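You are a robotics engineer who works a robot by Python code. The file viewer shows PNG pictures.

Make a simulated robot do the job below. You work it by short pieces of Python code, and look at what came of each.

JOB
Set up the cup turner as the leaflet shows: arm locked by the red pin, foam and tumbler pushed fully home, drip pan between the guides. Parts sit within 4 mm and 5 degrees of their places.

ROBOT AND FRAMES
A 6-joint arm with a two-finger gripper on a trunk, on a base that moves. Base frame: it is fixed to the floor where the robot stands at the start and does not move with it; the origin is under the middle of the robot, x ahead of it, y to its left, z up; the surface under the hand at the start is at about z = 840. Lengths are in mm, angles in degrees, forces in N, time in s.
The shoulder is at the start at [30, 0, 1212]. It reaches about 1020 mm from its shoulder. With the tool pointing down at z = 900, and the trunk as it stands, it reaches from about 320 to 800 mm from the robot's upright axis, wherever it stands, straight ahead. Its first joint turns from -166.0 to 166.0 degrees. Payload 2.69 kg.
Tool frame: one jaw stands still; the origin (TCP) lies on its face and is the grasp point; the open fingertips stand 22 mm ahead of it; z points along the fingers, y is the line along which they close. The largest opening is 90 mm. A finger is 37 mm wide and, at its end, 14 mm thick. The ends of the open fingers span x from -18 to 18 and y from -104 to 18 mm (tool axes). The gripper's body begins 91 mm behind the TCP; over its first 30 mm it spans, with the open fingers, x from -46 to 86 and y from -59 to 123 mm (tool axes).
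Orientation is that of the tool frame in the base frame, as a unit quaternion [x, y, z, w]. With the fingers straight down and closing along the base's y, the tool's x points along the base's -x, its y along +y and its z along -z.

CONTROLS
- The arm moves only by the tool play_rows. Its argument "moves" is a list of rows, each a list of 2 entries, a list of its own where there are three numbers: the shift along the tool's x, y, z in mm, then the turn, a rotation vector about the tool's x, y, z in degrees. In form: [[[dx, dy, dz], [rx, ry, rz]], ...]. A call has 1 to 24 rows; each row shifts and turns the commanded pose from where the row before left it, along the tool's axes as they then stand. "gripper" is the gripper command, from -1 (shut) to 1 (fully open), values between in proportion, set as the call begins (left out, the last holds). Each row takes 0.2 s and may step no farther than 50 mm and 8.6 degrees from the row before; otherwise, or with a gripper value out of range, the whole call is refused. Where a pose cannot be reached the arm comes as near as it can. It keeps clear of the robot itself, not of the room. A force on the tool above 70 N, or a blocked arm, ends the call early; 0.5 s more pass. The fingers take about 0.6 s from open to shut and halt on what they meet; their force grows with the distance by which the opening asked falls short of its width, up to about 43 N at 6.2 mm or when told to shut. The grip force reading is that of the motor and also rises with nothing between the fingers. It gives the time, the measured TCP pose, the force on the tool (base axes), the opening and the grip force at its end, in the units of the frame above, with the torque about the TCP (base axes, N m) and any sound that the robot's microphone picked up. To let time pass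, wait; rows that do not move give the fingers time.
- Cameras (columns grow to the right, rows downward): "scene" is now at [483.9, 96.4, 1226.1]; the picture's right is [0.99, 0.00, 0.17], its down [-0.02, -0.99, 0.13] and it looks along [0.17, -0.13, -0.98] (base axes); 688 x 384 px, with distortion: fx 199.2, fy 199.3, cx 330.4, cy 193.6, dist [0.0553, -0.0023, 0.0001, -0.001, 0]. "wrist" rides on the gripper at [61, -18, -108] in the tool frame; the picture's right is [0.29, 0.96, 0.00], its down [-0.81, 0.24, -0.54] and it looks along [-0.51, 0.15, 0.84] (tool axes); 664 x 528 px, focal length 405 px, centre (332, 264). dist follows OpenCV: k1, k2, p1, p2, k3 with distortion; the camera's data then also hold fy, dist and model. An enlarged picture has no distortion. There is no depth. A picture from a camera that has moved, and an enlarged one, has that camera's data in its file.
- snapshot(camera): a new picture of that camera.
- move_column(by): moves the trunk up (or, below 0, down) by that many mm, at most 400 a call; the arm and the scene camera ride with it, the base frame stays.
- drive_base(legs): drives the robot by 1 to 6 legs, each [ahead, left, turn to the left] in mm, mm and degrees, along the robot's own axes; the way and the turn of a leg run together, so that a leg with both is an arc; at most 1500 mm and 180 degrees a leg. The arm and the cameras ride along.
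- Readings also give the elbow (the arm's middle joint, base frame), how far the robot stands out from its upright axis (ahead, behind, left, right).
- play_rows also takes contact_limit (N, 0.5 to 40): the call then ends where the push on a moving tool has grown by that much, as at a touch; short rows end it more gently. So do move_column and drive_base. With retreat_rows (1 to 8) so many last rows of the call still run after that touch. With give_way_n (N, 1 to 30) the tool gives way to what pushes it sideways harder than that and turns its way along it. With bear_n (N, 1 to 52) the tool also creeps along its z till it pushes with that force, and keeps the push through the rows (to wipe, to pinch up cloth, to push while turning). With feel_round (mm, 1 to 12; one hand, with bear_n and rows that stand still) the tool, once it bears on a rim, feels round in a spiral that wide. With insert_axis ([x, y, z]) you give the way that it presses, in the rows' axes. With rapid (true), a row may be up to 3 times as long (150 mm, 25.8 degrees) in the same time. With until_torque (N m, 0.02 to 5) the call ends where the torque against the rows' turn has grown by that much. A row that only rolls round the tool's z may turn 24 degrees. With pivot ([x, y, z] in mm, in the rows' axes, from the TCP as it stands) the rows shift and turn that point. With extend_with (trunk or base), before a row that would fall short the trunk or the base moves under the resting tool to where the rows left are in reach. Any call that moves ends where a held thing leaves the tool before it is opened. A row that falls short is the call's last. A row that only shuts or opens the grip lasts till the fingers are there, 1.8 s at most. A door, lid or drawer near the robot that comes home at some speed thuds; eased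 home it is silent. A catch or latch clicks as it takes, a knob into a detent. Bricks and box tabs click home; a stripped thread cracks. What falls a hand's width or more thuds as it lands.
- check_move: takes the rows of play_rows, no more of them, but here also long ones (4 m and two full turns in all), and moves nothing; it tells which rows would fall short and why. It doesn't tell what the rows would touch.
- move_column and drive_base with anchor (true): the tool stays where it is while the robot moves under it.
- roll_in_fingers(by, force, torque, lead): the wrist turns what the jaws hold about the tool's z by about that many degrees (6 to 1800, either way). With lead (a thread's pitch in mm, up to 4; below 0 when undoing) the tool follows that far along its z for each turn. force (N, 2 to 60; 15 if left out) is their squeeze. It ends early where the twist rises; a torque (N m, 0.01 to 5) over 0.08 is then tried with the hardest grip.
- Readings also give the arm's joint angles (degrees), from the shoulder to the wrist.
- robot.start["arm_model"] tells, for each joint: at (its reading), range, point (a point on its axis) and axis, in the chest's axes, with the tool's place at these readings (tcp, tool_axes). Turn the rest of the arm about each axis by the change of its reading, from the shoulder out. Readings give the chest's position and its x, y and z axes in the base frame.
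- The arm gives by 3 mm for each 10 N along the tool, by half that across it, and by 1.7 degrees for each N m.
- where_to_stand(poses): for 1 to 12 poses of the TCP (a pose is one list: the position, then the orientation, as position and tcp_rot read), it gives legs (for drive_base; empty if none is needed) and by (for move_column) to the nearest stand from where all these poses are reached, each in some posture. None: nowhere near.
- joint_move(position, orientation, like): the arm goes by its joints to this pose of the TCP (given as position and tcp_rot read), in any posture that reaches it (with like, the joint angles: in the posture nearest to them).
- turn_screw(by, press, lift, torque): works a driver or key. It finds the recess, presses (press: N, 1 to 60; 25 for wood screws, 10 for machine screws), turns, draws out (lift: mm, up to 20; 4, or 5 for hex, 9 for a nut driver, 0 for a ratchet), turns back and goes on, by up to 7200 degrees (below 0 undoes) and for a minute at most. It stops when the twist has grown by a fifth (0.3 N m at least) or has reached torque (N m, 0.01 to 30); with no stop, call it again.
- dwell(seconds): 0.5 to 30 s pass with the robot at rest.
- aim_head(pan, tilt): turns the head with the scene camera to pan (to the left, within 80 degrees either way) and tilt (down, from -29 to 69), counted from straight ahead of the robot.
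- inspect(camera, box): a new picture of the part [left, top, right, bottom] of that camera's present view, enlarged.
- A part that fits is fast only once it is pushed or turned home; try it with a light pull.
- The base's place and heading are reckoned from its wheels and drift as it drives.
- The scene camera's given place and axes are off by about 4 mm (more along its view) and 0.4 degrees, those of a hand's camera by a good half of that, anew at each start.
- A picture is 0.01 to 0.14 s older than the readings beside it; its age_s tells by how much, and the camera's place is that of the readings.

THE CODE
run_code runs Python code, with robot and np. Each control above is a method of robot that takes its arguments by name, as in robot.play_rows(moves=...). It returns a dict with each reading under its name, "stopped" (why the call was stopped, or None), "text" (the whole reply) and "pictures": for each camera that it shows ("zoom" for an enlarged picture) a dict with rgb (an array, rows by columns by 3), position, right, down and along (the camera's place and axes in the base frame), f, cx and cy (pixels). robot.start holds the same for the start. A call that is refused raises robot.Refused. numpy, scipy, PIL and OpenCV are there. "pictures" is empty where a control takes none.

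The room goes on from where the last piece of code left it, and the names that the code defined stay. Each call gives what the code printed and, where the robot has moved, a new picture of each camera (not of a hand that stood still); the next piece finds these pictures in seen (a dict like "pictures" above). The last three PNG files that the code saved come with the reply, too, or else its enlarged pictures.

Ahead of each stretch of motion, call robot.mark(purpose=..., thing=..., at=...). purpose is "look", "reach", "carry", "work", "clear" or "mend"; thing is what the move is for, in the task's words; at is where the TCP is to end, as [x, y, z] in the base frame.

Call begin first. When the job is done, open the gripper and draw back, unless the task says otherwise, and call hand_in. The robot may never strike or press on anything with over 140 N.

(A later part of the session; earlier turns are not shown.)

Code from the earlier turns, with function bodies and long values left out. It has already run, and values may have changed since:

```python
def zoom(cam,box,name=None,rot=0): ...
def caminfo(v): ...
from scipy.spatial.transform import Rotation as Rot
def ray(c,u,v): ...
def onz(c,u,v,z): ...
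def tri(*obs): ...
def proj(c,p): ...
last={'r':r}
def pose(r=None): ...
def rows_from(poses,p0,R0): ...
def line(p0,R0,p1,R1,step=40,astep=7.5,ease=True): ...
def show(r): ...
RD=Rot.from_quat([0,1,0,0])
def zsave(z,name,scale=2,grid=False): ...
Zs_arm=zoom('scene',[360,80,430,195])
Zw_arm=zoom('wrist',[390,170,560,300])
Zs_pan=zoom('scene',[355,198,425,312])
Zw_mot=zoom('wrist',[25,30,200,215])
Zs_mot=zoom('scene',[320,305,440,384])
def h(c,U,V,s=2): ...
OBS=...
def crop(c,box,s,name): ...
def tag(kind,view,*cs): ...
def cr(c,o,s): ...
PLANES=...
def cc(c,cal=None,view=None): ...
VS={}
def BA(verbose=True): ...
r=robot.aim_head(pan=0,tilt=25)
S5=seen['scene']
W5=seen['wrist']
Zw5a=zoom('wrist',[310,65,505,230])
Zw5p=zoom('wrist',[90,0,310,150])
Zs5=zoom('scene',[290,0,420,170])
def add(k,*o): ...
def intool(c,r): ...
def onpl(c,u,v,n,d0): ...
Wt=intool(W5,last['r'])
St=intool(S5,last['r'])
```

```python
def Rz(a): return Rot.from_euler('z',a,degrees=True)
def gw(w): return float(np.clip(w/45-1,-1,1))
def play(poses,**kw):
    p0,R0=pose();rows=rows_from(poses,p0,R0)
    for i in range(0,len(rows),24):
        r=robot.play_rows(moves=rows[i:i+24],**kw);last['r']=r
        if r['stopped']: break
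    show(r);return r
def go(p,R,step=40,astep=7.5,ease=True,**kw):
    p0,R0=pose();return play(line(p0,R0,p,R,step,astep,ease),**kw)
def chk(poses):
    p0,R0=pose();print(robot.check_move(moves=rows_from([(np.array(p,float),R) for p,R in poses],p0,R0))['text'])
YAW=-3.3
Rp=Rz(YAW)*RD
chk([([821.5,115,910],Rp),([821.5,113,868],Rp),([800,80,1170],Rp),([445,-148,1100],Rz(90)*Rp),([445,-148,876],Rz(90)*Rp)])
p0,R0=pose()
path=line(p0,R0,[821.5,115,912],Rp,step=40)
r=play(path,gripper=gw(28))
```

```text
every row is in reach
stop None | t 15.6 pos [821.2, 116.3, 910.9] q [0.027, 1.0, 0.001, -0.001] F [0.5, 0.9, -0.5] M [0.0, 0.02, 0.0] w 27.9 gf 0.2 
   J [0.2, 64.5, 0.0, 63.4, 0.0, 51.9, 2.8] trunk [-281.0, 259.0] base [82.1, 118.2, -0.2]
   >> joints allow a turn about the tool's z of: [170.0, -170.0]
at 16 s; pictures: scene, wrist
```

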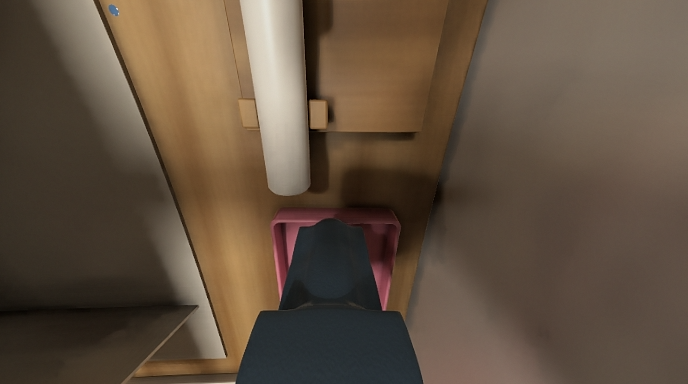

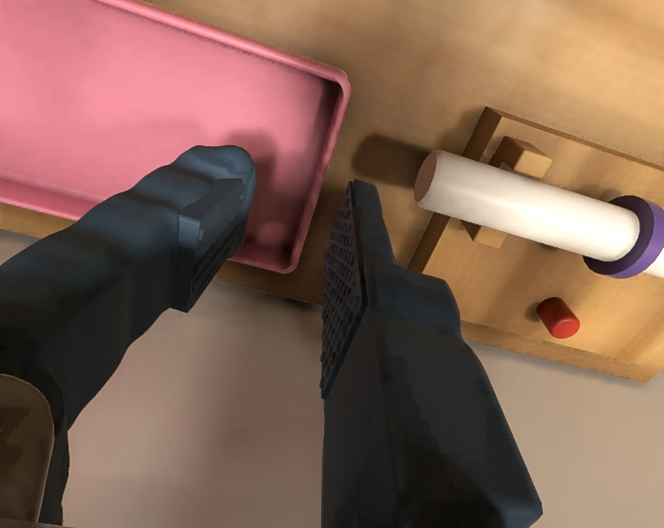

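```python
S6=seen['scene'];W6=seen['wrist'];r6=last['r']
Zw6a=zoom('wrist',[400,90,664,390]);zsave(Zw6a,'a.png')
Zw6p=zoom('wrist',[150,50,420,320]);zsave(Zw6p,'b.png')
Zs6=zoom('scene',[220,85,440,260]);zsave(Zs6,'c.png')
tag('s',3,S6,Zs6);tag('w',3,W6,Zw6a,Zw6p)
for u,v in [(189,311),(200,221),(245,178),(240,250)]:
    q=onpl(Wt,u,v,[0,1,0],-28);print(q,proj(Wt,q+[0,-62,0]))
```

```text
1.76 times; it has an f, cx and cy of its own (528, 664, 3)
1.96 times; it has an f, cx and cy of its own (528, 664, 3)
2.21 times; it has an f, cx and cy of its own (382, 688, 3)
[ 18.15 -28.   -56.4 ] [-312.89  199.43]
[ 34.26 -28.   -57.54] [-411.17   63.7 ]
[ 23.98 -28.   -16.01] [-59.49  93.2 ]
[-11.81 -28.    10.25] [ 36.06 198.96]
at 16 s; pictures: a.png, b.png, c.png
```

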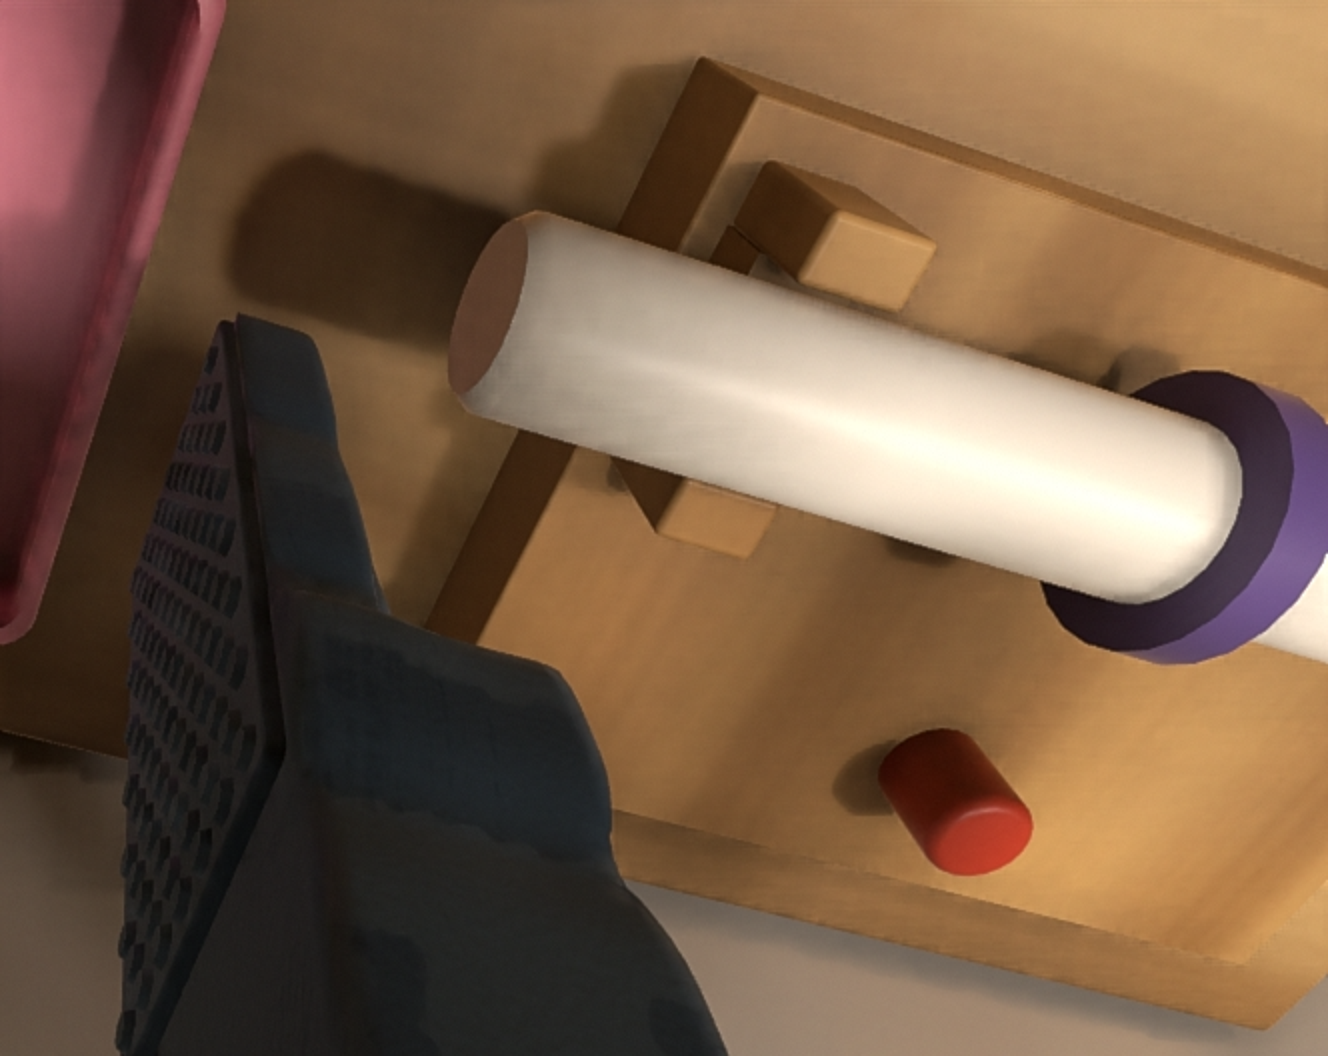

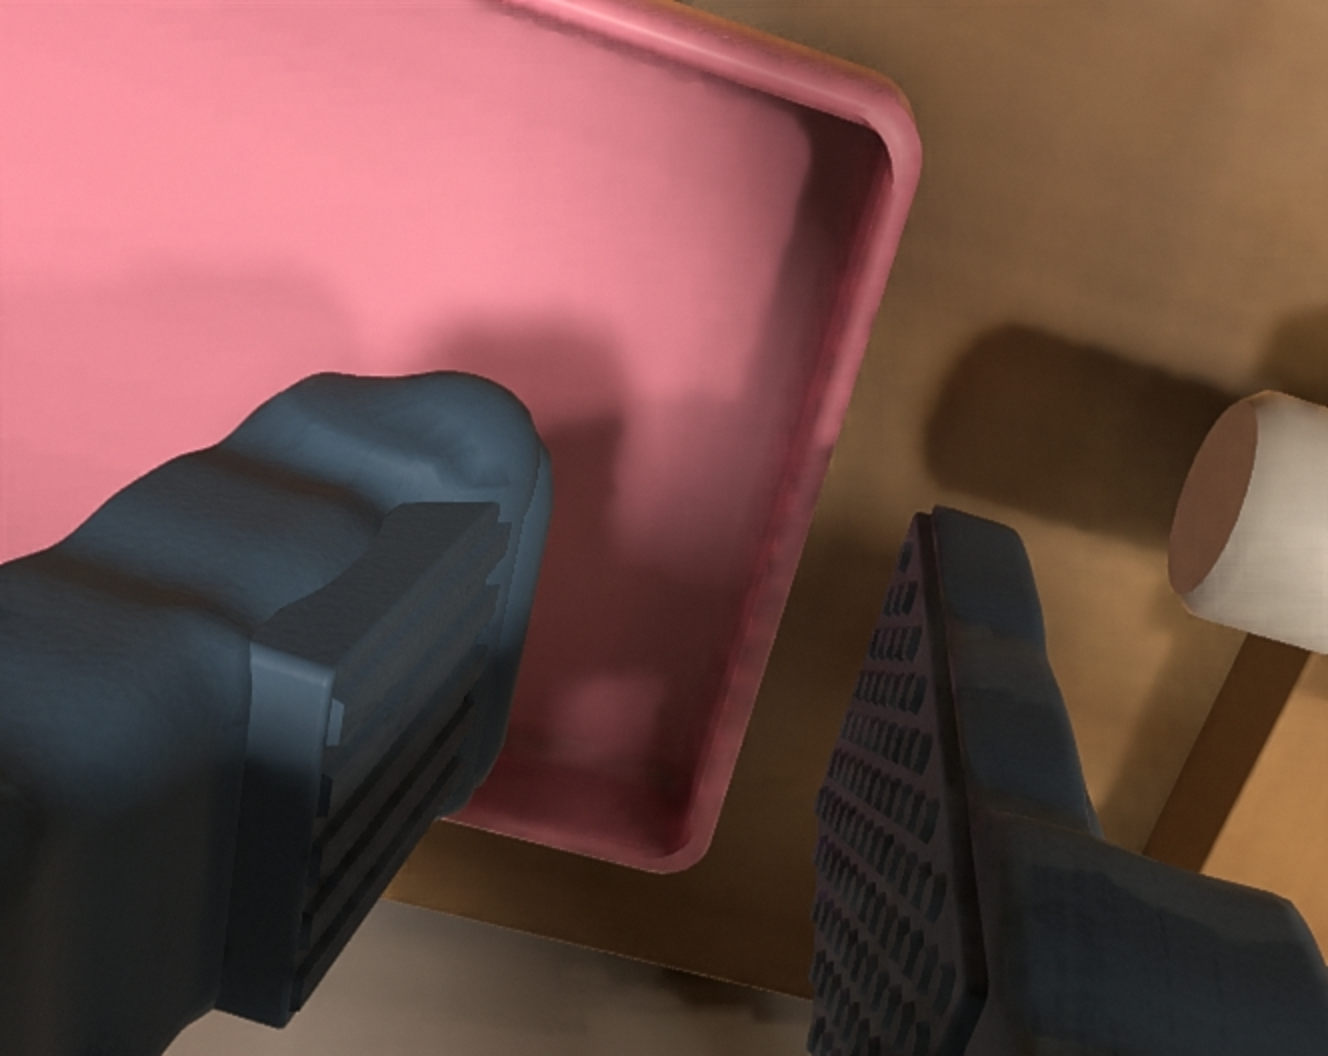

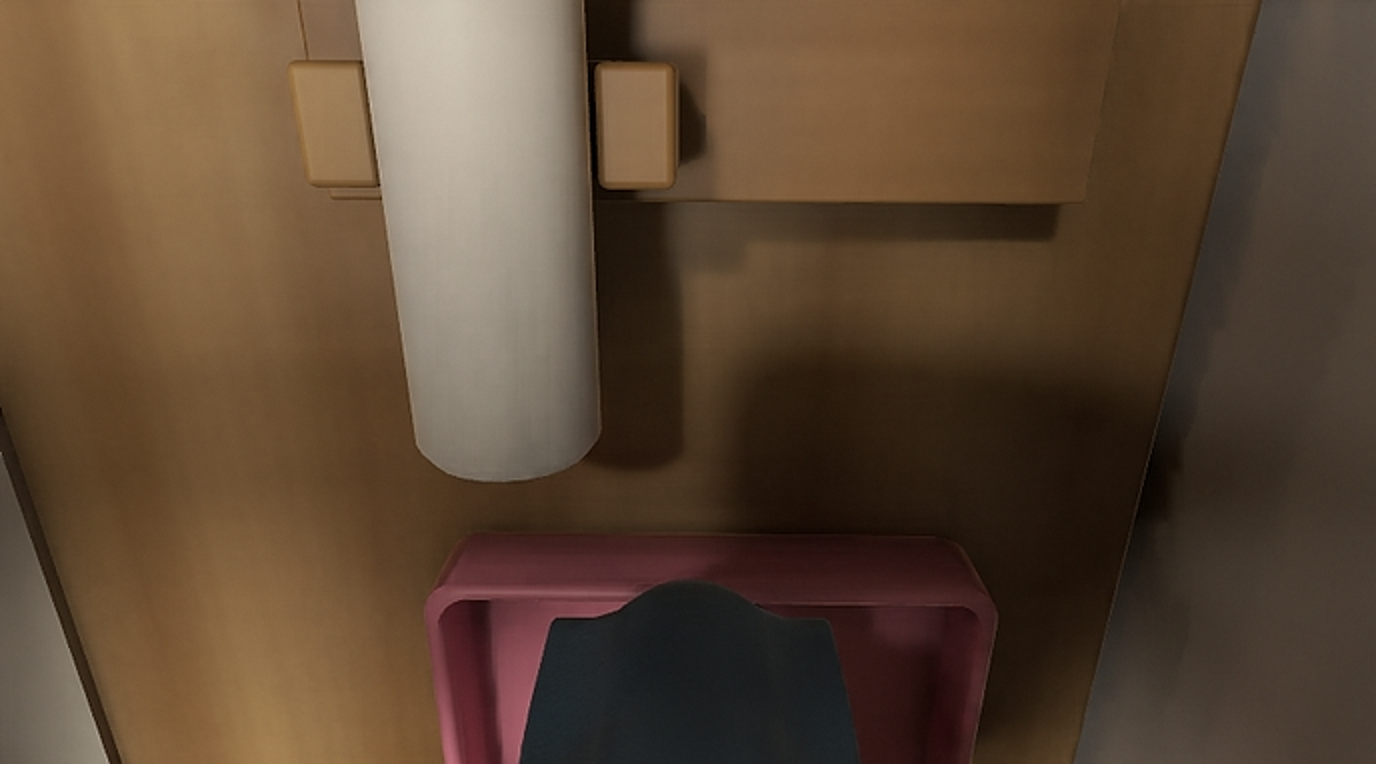

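```python
add('pintop',h(Zw6a,983,840));add('cr1',h(Zw6a,757,94),h(Zs6,332,197));add('cr3',h(Zs6,1084,202));add('tBL',h(Zw6a,1269,1029))
add('drop2',(S6,114,10.5))
OBS['cr1b']=[h(Zw6a,702,57),h(Zw5a,321,86),h(Zw_arm,271,87),h(Zs_arm,508,651)];PLANES['table'].append('cr1b')
add('panC',h(Zw6p,892,125),h(Zs6,440,600));add('panD',h(Zw6p,690,858),h(Zs6,983,608))
VS[3]=[.8,.8,.8,.1,.1,.1]
P=BA()
zr=np.mean([P[k][2] for k in PLANES['pan']])
for U,V in [(918,185),(830,465),(712,835)]: print(onz(cc(Zw6p),U/2,V/2,zr-1.3))
for U,V in [(480,535),(940,539)]: print(onz(cc(Zs6),U/2,V/2,P['cr1b'][2]))
```

```text
cost 75.52578836368556 {'s': array([-1.78,  2.38, 10.63, -0.25, -0.26, -0.04,  0.39]), 'w': array([-0.66, -3.62,  2.41, -0.11,  0.08,  0.07,  0.3 ])} {0: array([ 2.14, -2.42, -0.4 , -0.01, -0.05, -0.21]), 1: array([ 1.26, -2.9 ,  0.05,  0.01,  0.03, -0.11]), 2: array([ 0.02,  0.48, -0.13,  0.  ,  0.03,  0.04]), 3: array([-0.35,  0.02,  0.47,  0.01,  0.01, -0.02])} sd [1.62 0.98 0.9  0.12 0.09 0.06 0.19 1.08 1.46 1.07 0.09 0.1  0.08 0.18]
armhole [809.88 326.33 885.45] [1.79 1.53 1.66] [0.5, 0.5, 0.4, 0.8]
armtip1 [804.56 339.63 886.29] [1.83 1.79 2.15] [1.1, 0.4, 1.0]
armtip2 [816.3  339.09 886.17] [1.84 1.78 2.13] [0.6, 0.5, 0.2]
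pintop [853.91 234.53 874.36] [1.79 1.36 1.41] [1.1, 1.6, 0.5, 1.2, 0.5]
cr1 [776.44 170.34 858.03] [1.76 1.33 1.46] [3.4, 0.8, 0.4, 1.3, 0.4, 0.7]
cr2 [784.25 307.68 858.79] [1.78 1.51 1.59] [0.4, 0.3, 0.3, 0.3]
cr3 [869.43 164.87 858.78] [1.82 1.32 1.53] [1.5, 0.3, 1.5, 0.8, 1.0]
tBL [907.08 343.51 838.25] [1.89 1.53 1.53] [0.1, 1.1, 0.1, 0.3, 0.8]
sockhole [ 744.4  -168.14  939.09] [1.8  1.73 1.49] [0.5, 0.4, 0.8]
sTLF [ 730.82 -153.79  939.35] [1.79 1.69 1.48] [0.3, 0.2, 0.7]
sTLB [ 765.17 -155.33  939.35] [1.81 1.69 1.49] [0.6, 0.9, 0.7]
sBLF [ 730.65 -153.6   911.88] [1.8  1.71 1.58] [0.4, 0.4, 0.2]
sBLB [ 765.78 -155.47  911.79] [1.82 1.74 1.66] [0.6, 0.7]
scrL [ 711.93 -126.15  848.42] [1.81 1.71 1.75] [0.3, 0.3, 0.5]
scrR [ 707.31 -205.48  848.44] [1.83 1.92 1.76] [0.5, 1.0, 0.1, 1.3]
foamtop [428.65 -15.75 913.  ] [2.1 1.5 1.5] [0.8, 0.9, 0.7, 0.7]
tumbtop [ 446.3   191.15 1011.2 ] [2.13 1.34 1.36] [0.2, 1.7, 3.2]
panA [767.19 -82.68 857.56] [1.8  1.58 1.66] [0.7, 0.7]
panB [850.95 -87.48 858.01] [1.84 1.58 1.67] [1.0, 1.2, 0.2]
panC [778.99 109.71 856.39] [1.76 1.33 1.45] [3.4, 0.5, 1.2, 4.1, 1.3, 0.4]
sTRF [ 729.11 -180.79  939.14] [1.82 1.77 1.57] [0.1, 0.0]
sTRB [ 764.01 -182.73  939.13] [1.84 1.78 1.58] [0.3, 0.1]
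sBRF [ 728.96 -180.73  911.82] [1.84 1.82 1.86] [0.3, 0.1]
gEoR [ 649.92 -215.38  855.53] [1.85 1.96 1.74] [0.9, 0.2, 0.3]
gEoL [ 656.36 -109.06  855.39] [1.83 1.68 1.73] [0.8, 0.3]
gEiR [ 642.41 -207.47  856.22] [1.85 1.94 1.74] [1.6, 0.6]
gEiL [ 648.07 -115.78  855.55] [1.83 1.69 1.72] [0.4, 0.2]
gLi [ 445.28 -103.67  855.9 ] [2.09 1.7  1.69] [0.2, 0.6, 0.3]
gLo [445.79 -96.36 856.41] [2.09 1.69 1.69] [1.3, 0.7]
gRo [ 439.42 -202.88  855.86] [2.15 2.06 1.79] [0.2, 0.0]
plL [436.32 -90.04 847.91] [2.11 1.68 1.71] [0.4, 0.1, 0.2]
plR [ 429.64 -207.47  848.2 ] [2.18 2.11 1.84] [0.3, 0.1]
leafBR [502.67 -58.91 844.32] [2.   1.62 1.75] [0.1, 0.5, 0.1]
tFR [ 360.69 -217.69  838.57] [2.4  2.48 1.68] [1.3, 1.2]
tFL [395.52 373.68 838.64] [2.44 2.08 1.68] [1.3, 0.9]
drop1 [508.62 150.72 839.23] [2.01 1.43 1.64] [0.7, 1.3]
drop2 [717.72 225.16 838.01] [1.79 1.41 1.55] [0.6, 1.2, 1.2, 0.3, 0.7]
leafTR [ 651.78  -68.89 1101.86] [1.86 1.51 1.24] [0.4, 0.5]
panD [861.84 106.12 859.06] [1.8  1.32 1.46] [3.2, 3.3, 0.9, 1.2, 1.4]
cr1b [776.29 170.44 839.23] [1.77 1.35 1.6 ] [0.9, 1.4, 0.6, 0.6]
[783.5  113.3  856.45]
[812.05 111.49 856.45]
[859.6  108.28 856.45]
[781.65 111.52 839.23]
[860.33 106.7  839.23]
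at 16 s; pictures: none, as the robot has not moved
```

```python
def grip(g,n=4,**kw):
    r=robot.play_rows(moves=[[[0,0,0],[0,0,0]]]*n,gripper=g,**kw);last['r']=r;show(r);return r
p0,R0=pose()
r=play([(np.array([820.8,114.5,885]),Rp),(np.array([820.7,112.8,866.5]),Rp)],contact_limit=6)
if not r['stopped']: r=grip(-1,3)
```

```text
stop None | t 17.9 pos [820.1, 111.7, 867.1] q [0.031, 1.0, 0.0, 0.002] F [-0.7, -0.2, -0.4] M [-0.01, -0.01, 0.04] w 27.9 gf 0.1 
   J [0.5, 68.4, 0.0, 62.6, 0.0, 48.6, 3.0] trunk [-281.0, 259.0] base [82.1, 118.2, -0.2]
   >> joints allow a turn about the tool's z of: [170.0, -170.0]
stop None | t 19.0 pos [820.3, 111.7, 867.1] q [0.031, 1.0, 0.0, 0.001] F [0.0, -0.7, 2.0] M [0.0, 0.0, 0.0] w 0.1 gf 36.5 
   J [0.5, 68.5, 0.0, 62.4, 0.0, 48.7, 3.0] trunk [-281.0, 259.0] base [82.1, 118.2, -0.2]
   >> mean force: [-0.11, -0.17, 0.46]
   >> joints allow a turn about the tool's z of: [170.0, -170.0]
at 19 s; pictures: scene, wrist
```

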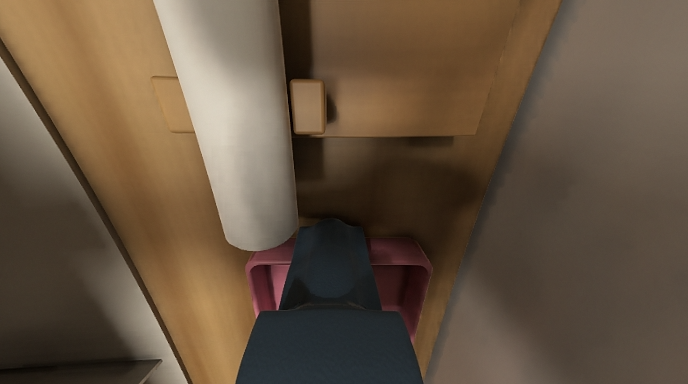

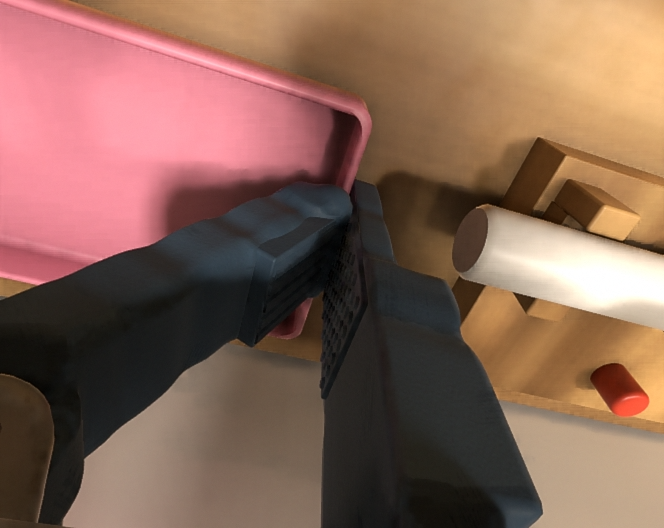

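```python
S7=seen['scene'];W7=seen['wrist'];r7=last['r'];tag('s',4,S7);tag('w',4,W7)
robot.mark(purpose='carry',thing='drip pan',at=[445,-150,876])
p0,R0=pose()
r=play([(p0+[0,0,d],R0) for d in (8,25,50,70)])
```

```text
stop stopped in row 3: the held thing left the tool; the commanded pose is now the measured one | t 19.9 pos [820.1, 111.8, 898.3] q [0.031, 1.0, 0.0, 0.002] F [-0.4, 0.3, 0.3] M [0.02, 0.01, 0.02] w 0.1 gf 30.8 
   J [0.5, 65.2, 0.0, 64.1, 0.0, 50.3, 3.0] trunk [-281.0, 259.0] base [82.1, 118.2, -0.2]
   >> joints allow a turn about the tool's z of: [170.0, -170.0]
   >> stopped in row 3: the held thing left the tool; the commanded pose is now the measured one
at 20 s; pictures: scene, wrist
```

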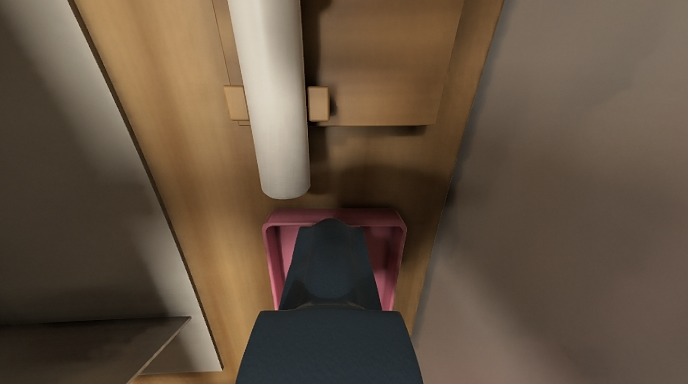

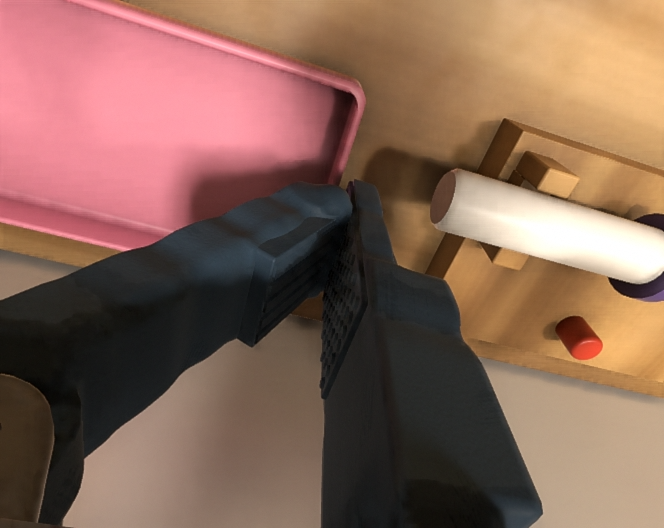

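```python
S8=seen['scene'];W8=seen['wrist'];r8=last['r']
Zw8=zoom('wrist',[200,150,420,370]);zsave(Zw8,'a.png')
tag('s',5,S8);tag('w',5,W8,Zw8)
crop(W7,(220,80,420,360),4,'b.png')
crop(W5,(0,90,120,400),3,'c.png')
```

```text
2.40 times; it has an f, cx and cy of its own (528, 664, 3)
at 20 s; pictures: a.png, b.png, c.png
```

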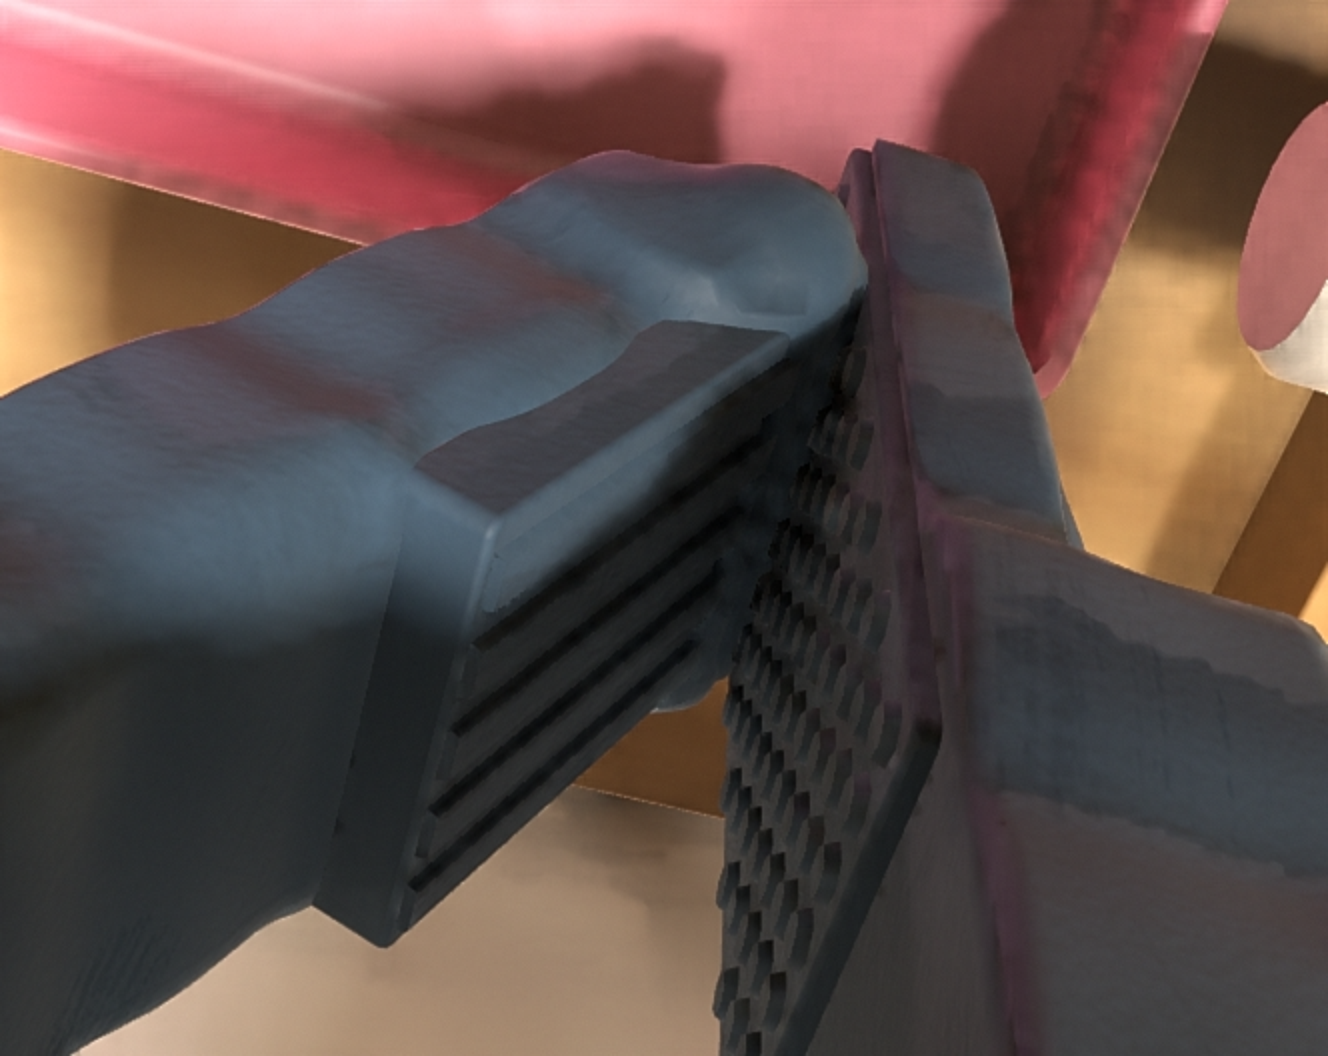

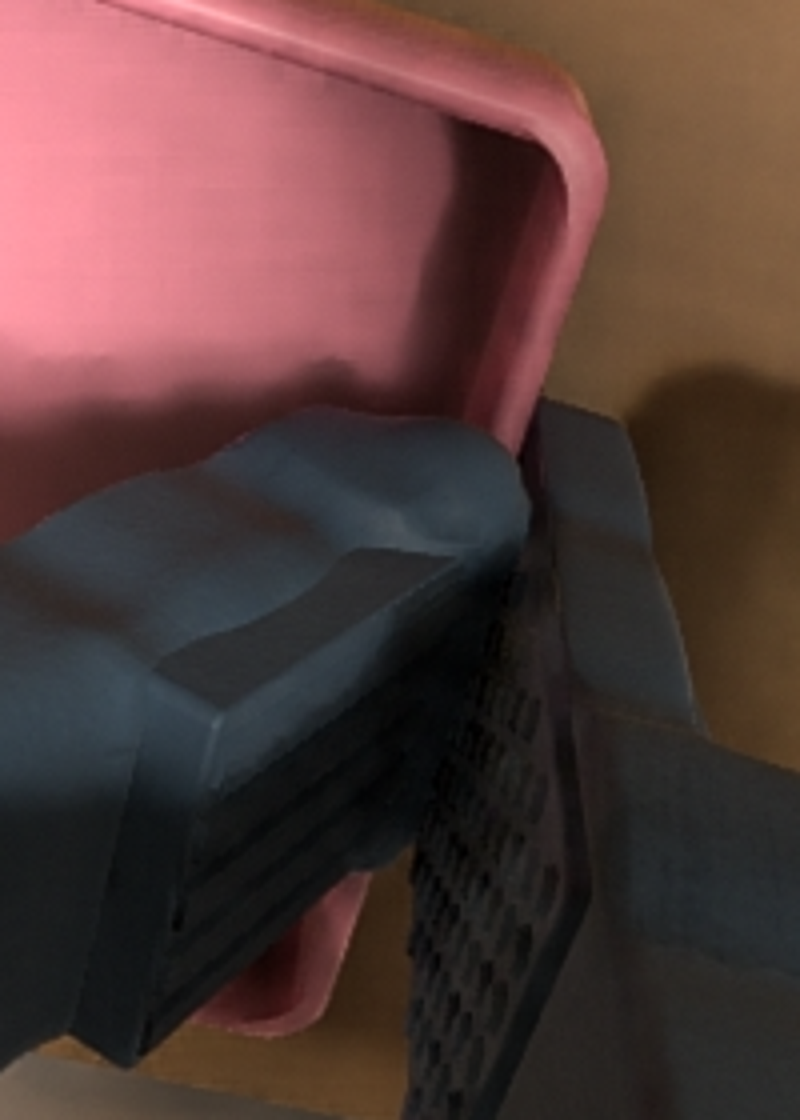

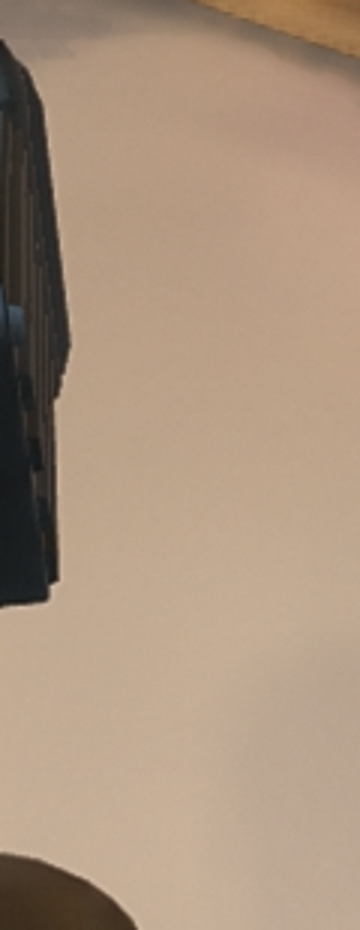

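```python
def sym(c,a,b,x0=0):
    o,d1=ray(c,*a);_,d2=ray(c,*b);m=np.array([-1,1,1]);o2=o*m+[2*x0,0,0]
    A=np.array([d1,-d2*m]).T;t=np.linalg.lstsq(A,o2-o,rcond=None)[0]
    return o+t[0]*d1,o+t[1]*d2
Z8t=intool(Zw8,r8);Z6t=intool(Zw6p,r6)
A,B=sym(Z8t,(498/2,520/2),(388/2,947/2));print('rear closed',A,B)
for n,(U,V) in dict(front=(788,335),tip1=(865,280),tip2=(835,195),tip3=(760,165),tip4=(620,150)).items(): print(n,onpl(Z8t,U/2,V/2,[1,0,0],A[0]))
print('front -x',onpl(Z8t,690/2,680/2,[1,0,0],-A[0]),onpl(Z8t,728/2,675/2,[1,0,0],-A[0]))
A2,B2=sym(Z6t,(332/2,672/2),(286/2,1027/2));print('rear 28',A2,B2)
for n,(U,V) in dict(front=(500,505),tip1=(552,480),tip2=(525,405)).items(): print(n,onpl(Z6t,U/2,V/2,[1,0,0],A2[0]))
print('tip -x',onpl(Z6t,500/2,750/2,[1,0,0],-A2[0]))
for u,v in [(17,290),(20,283),(19,222),(23.5,205)]: print('open',onpl(Wt,u,v,[1,0,0],-A[0]))
print('open +x',onpl(Wt,13,118,[1,0,0],A[0]))
print('fixed',sym(Z8t,(935/2,735/2),(716/2,1010/2)))
for u,v in [(358,87)]: print('panC',onz(cc(W8),u,v,857.5))
for u,v in [(265.5,225),(404,227)]: print('pan',onz(cc(S8),u,v,857.5))
```

```text
rear closed [ 14.16 -16.85 -27.22] [-14.16 -16.71 -27.22]
front [14.16 -2.37  0.8 ]
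tip1 [14.16  3.02 12.06]
tip2 [14.16  1.39 25.46]
tip3 [14.16 -4.18 27.14]
tip4 [ 14.16 -14.19  22.56]
front -x [-14.16  -0.75   3.47] [-14.16   1.95   5.1 ]
rear 28 [ 13.9  -36.53 -21.51] [-13.9  -36.29 -21.46]
front [ 13.9  -32.32   8.8 ]
tip1 [ 13.9  -29.58  16.39]
tip2 [ 13.9  -34.36  31.29]
tip -x [-13.9  -29.52  20.14]
open [-14.16 -73.21 -26.54]
open [-14.16 -74.06 -24.04]
open [-14.16 -88.8   -0.01]
open [-14.16 -92.98   8.97]
open +x [ 14.16 -90.03   4.37]
fixed (array([ 11.04,   5.57, -31.46]), array([-10.85,   0.91, -30.07]))
panC [775.97 110.09 857.5 ]
pan [777.62 113.03 857.5 ]
pan [860.95 106.42 857.5 ]
at 20 s; pictures: none, as the robot has not moved
```

```python
robot.mark(purpose='mend',thing='drip pan',at=[820,113,860])
r=play([(np.array([820,115.5,896]),Rp),(np.array([820,116,892]),Rp),(np.array([820,116,886]),Rp)],gripper=gw(17))
r=play([(np.array([819.7,115.5,872]),Rp),(np.array([819.6,114,865]),Rp)]+[(np.array([819.6,114,z]),Rp) for z in np.arange(864,854.9,-1)],contact_limit=2.5)
```

```text
stop None | t 21.2 pos [819.3, 115.0, 885.9] q [0.031, 1.0, 0.0, 0.0] F [0.1, 0.2, -0.1] M [0.0, 0.0, 0.01] w 16.7 gf 0.0 
   J [0.2, 66.6, 0.0, 63.3, 0.0, 49.8, 3.3] trunk [-281.0, 259.0] base [82.1, 118.2, -0.2]
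   >> joints allow a turn about the tool's z of: [170.0, -170.0]
stop stopped in row 1: the force on the tool changed by as much as was asked; the commanded pose now lies on the row's line, as far along as the tool got | t 22.2 pos [818.7, 115.1, 882.9] q [0.027, 1.0, -0.001, 0.0] F [0.2, 0.2, 2.2] M [-0.03, -0.03, -0.03] w 16.7 gf 0.1 
   J [0.2, 67.0, 0.0, 63.1, 0.0, 49.6, 2.8] trunk [-281.0, 259.0] base [82.1, 118.2, -0.2]
   >> joints allow a turn about the tool's z of: [170.0, -170.0]
   >> stopped in row 1: the force on the tool changed by as much as was asked; the commanded pose now lies on the row's line, as far along as the tool got
at 22 s; pictures: scene, wrist
```

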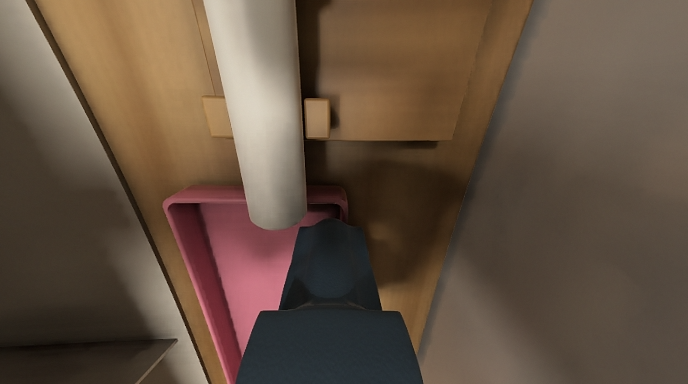

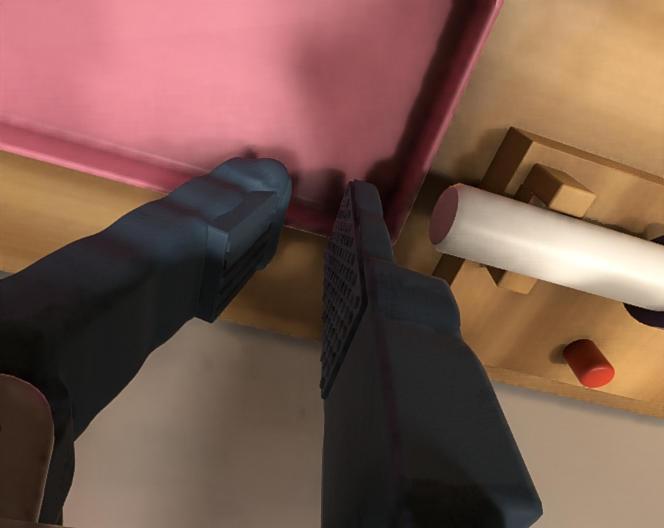

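```python
def snap(view):
    s=robot.snapshot(camera='scene')['pictures']['scene'];w=robot.snapshot(camera='wrist')['pictures']['wrist']
    tag('s',view,s);tag('w',view,w);return s,w
S9,W9=snap(6);r9=last['r']
crop(S9,(130,150,400,384),4,'a.png');zsave(W9,'b.png');crop(S8,(130,150,450,384),4,'c.png')
```

```text
at 22 s; pictures: a.png, b.png, c.png
```

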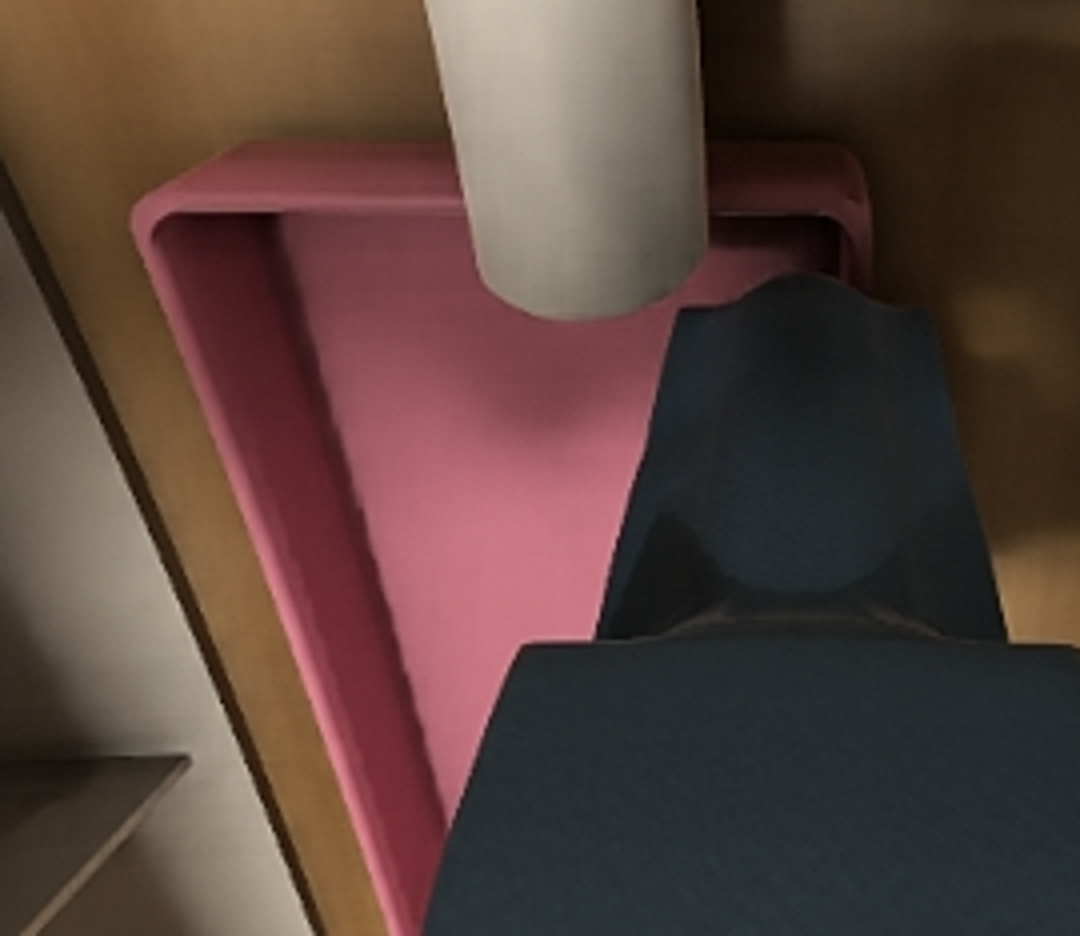

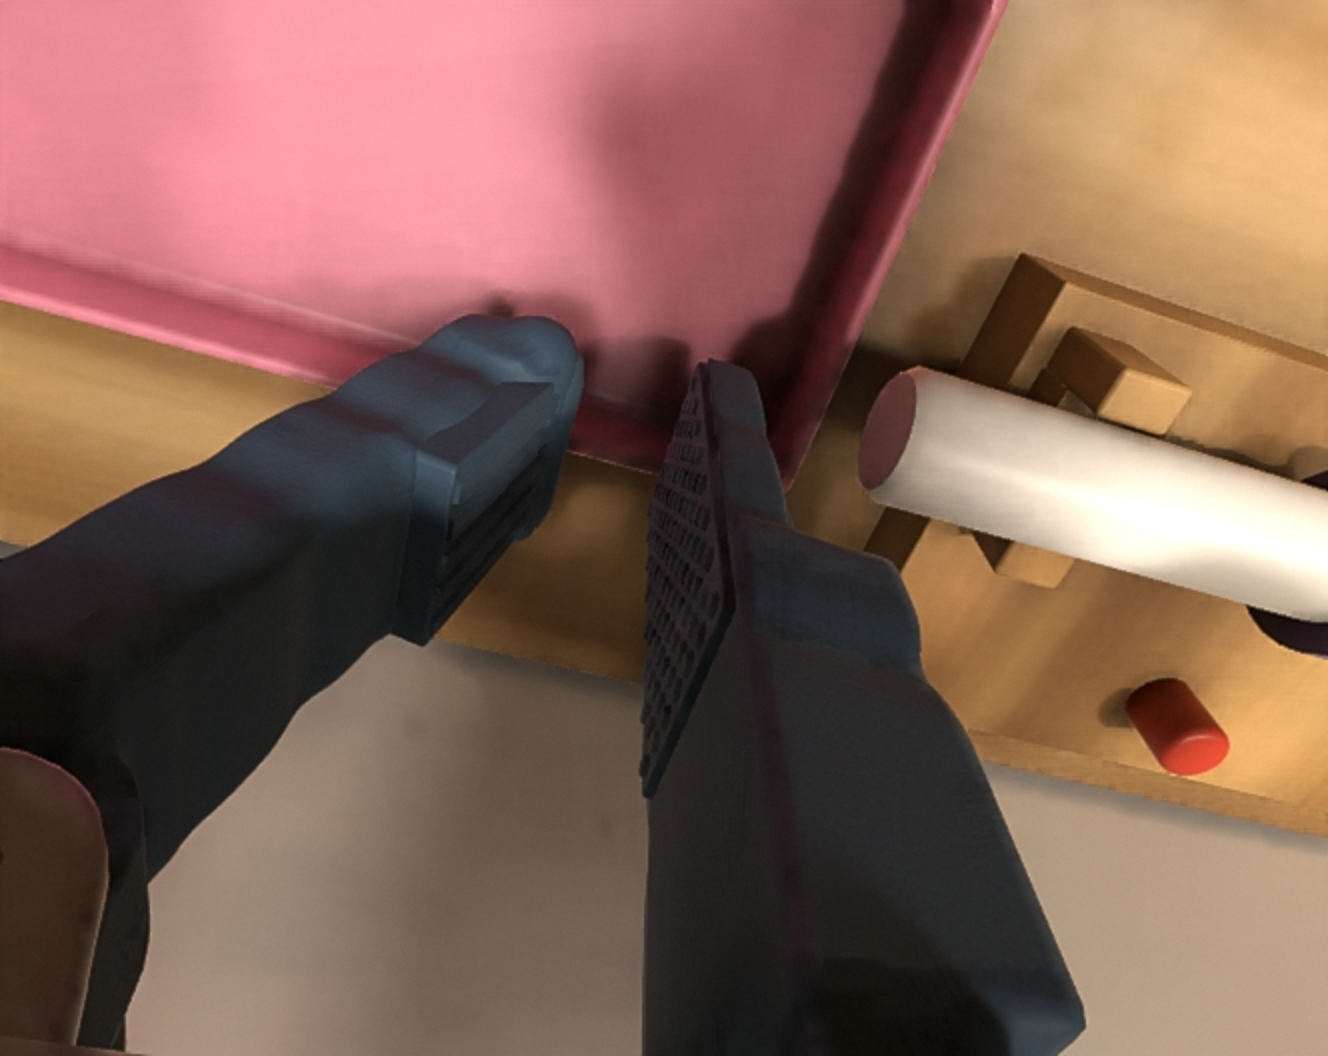

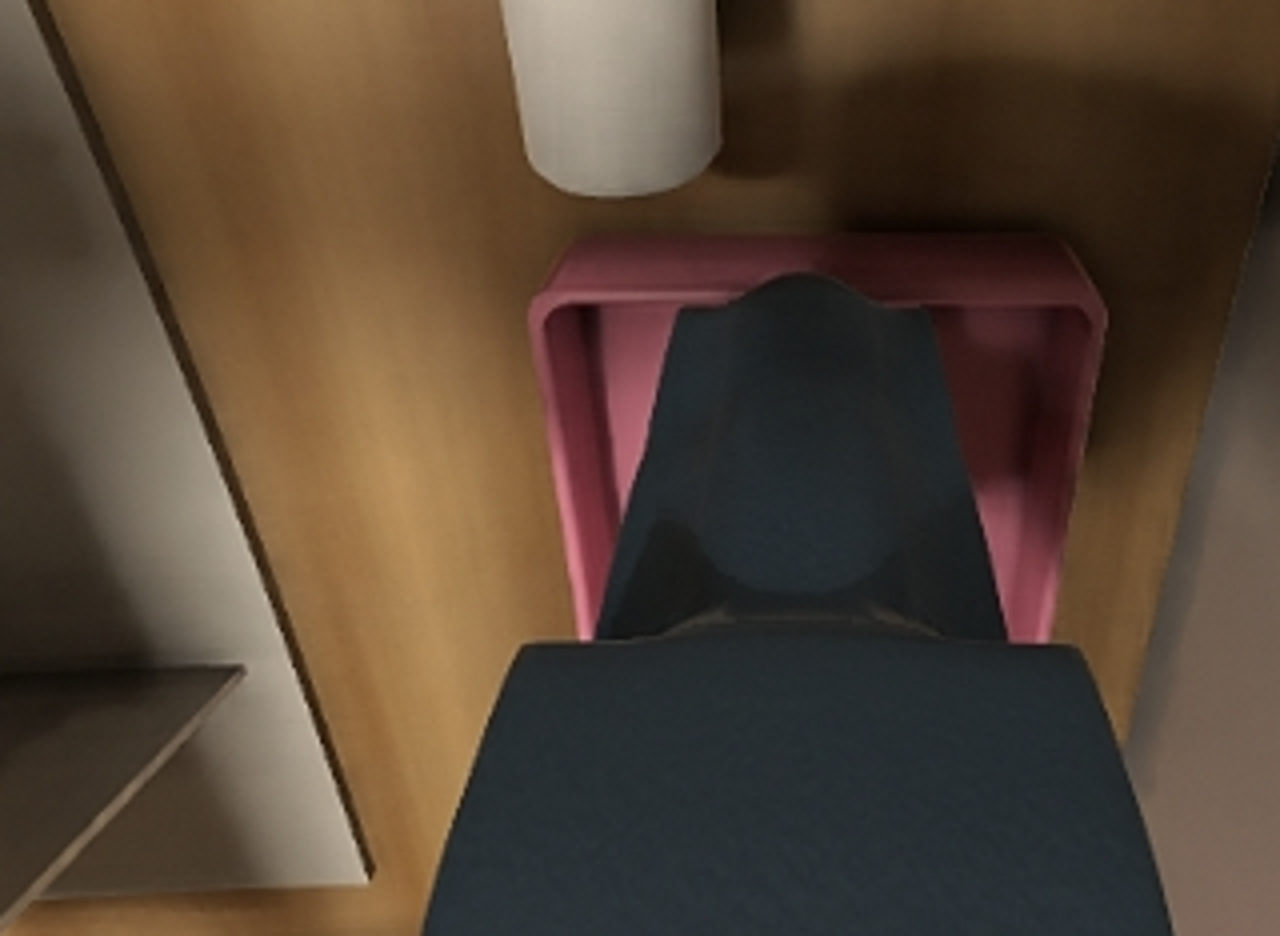

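```python
a=cr(S9,(130,150),4)
for z in (857.5,860):
    print('z',z)
    for U,V in [(148,212),(857,208),(290,635),(392,920),(400,205),(760,207)]:
        c_,u,v=a(U,V);print((U,V),onz(cc(S9),u,v,z))
    for U,V in [(0,298),(333,388),(620,463),(1008,2),(850,360),(793,482)]: print('w',(U,V),onz(cc(W9),U/2,V/2,z-1))
for U,V in [(260,141),(830,143)]:
    c_,u,v=a(U,V);print('bottom',onz(cc(S9),u,v,838.5))
print('check cr1',onz(cc(W9),1065/2,279/2,P['cr1'][2]),P['cr1'],'pin',onz(cc(W9),1198/2,750/2,P['pintop'][2]),P['pintop'])
print('foot',onz(cc(S8),130+368/4,150+884/4,842),onz(cc(S8),130+245/4,150+668/4,842))
```

```text
z 857.5
(148, 212) [742.05 142.21 857.5 ]
(857, 208) [825.12 138.18 857.5 ]
(290, 635) [735.47  68.67 857.5 ]
(392, 920) [731.44 -11.01 857.5 ]
(400, 205) [770.81 141.52 857.5 ]
(760, 207) [813.45 138.94 857.5 ]
w (0, 298) [819.31   5.25 856.5 ]
w (333, 388) [822.6   57.78 856.5 ]
w (620, 463) [825.27 108.68 856.5 ]
w (1008, 2) [744.24 145.08 856.5 ]
w (850, 360) [797.02 142.31 856.5 ]
w (793, 482) [821.67 140.46 856.5 ]
z 860
(148, 212) [744.36 143.41 860.  ]
(857, 208) [825.01 139.5  860.  ]
(290, 635) [737.97  72.02 860.  ]
(392, 920) [734.06  -5.34 860.  ]
(400, 205) [772.29 142.74 860.  ]
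(760, 207) [813.68 140.23 860.  ]
w (0, 298) [818.1    7.06 859.  ]
w (333, 388) [821.33  58.59 859.  ]
w (620, 463) [823.95 108.52 859.  ]
w (1008, 2) [744.47 144.22 859.  ]
w (850, 360) [796.23 141.5  859.  ]
w (793, 482) [820.42 139.68 859.  ]
bottom [743.45 143.18 838.5 ]
bottom [822.42 138.78 838.5 ]
check cr1 [775.95 170.04 858.03] [776.44 170.34 858.03] pin [852.05 233.02 874.36] [853.91 234.53 874.36]
foot [694.35 -68.65 842.  ] [690.39  14.44 842.  ]
at 22 s; pictures: none, as the robot has not moved
```

```python
zsave(Zw_mot,'a.png')
ex=Rz(YAW).apply([1,0,0]);ey=Rz(YAW).apply([0,1,0])
m1=onz(cc(Zs_mot),640/2,162/2,848.5);m2=onz(cc(Zs_mot),910/2,179/2,848.5);print(m1,m2,(m1-P['sockhole'])@ey)
for U,V in [(770,658),(1150,675),(597,200),(950,215),(722,640),(1190,670)]: print(onpl(cc(Zs_mot),U/2,V/2,ey,m1@ey-1.5))
print('fixed tip',sym(Z6t,(918/2,517/2),(816/2,795/2)))
S6t=intool(Zs6,r6)
print(tri((S6t,551/2,620/2),(Z6t,1018/2,530/2)))
print(tri((St,259,311),(Wt,448,281)))
print(tri((St,280,310),(Wt,397,264)))
```

```text
[ 787.88 -129.34  848.5 ] [ 843.98 -132.68  848.5 ] 41.230678531431494
[ 782.66 -130.55  966.85]
[ 840.42 -133.88  965.61]
[ 776.84 -130.21  859.56]
[ 849.08 -134.38  857.41]
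[ 776.1  -130.17  964.16]
[ 847.09 -134.26  964.26]
fixed tip (array([15.07,  1.  , 28.4 ]), array([-15.06,   0.35,  28.5 ]))
(array([18.19,  8.92, 23.83]), [0.1, 0.1])
(array([ 18.22,  21.49, -28.36]), [0.1, 0.1])
(array([ 15.65,  11.47, -21.37]), [0.3, 0.3])
at 22 s; pictures: a.png
```

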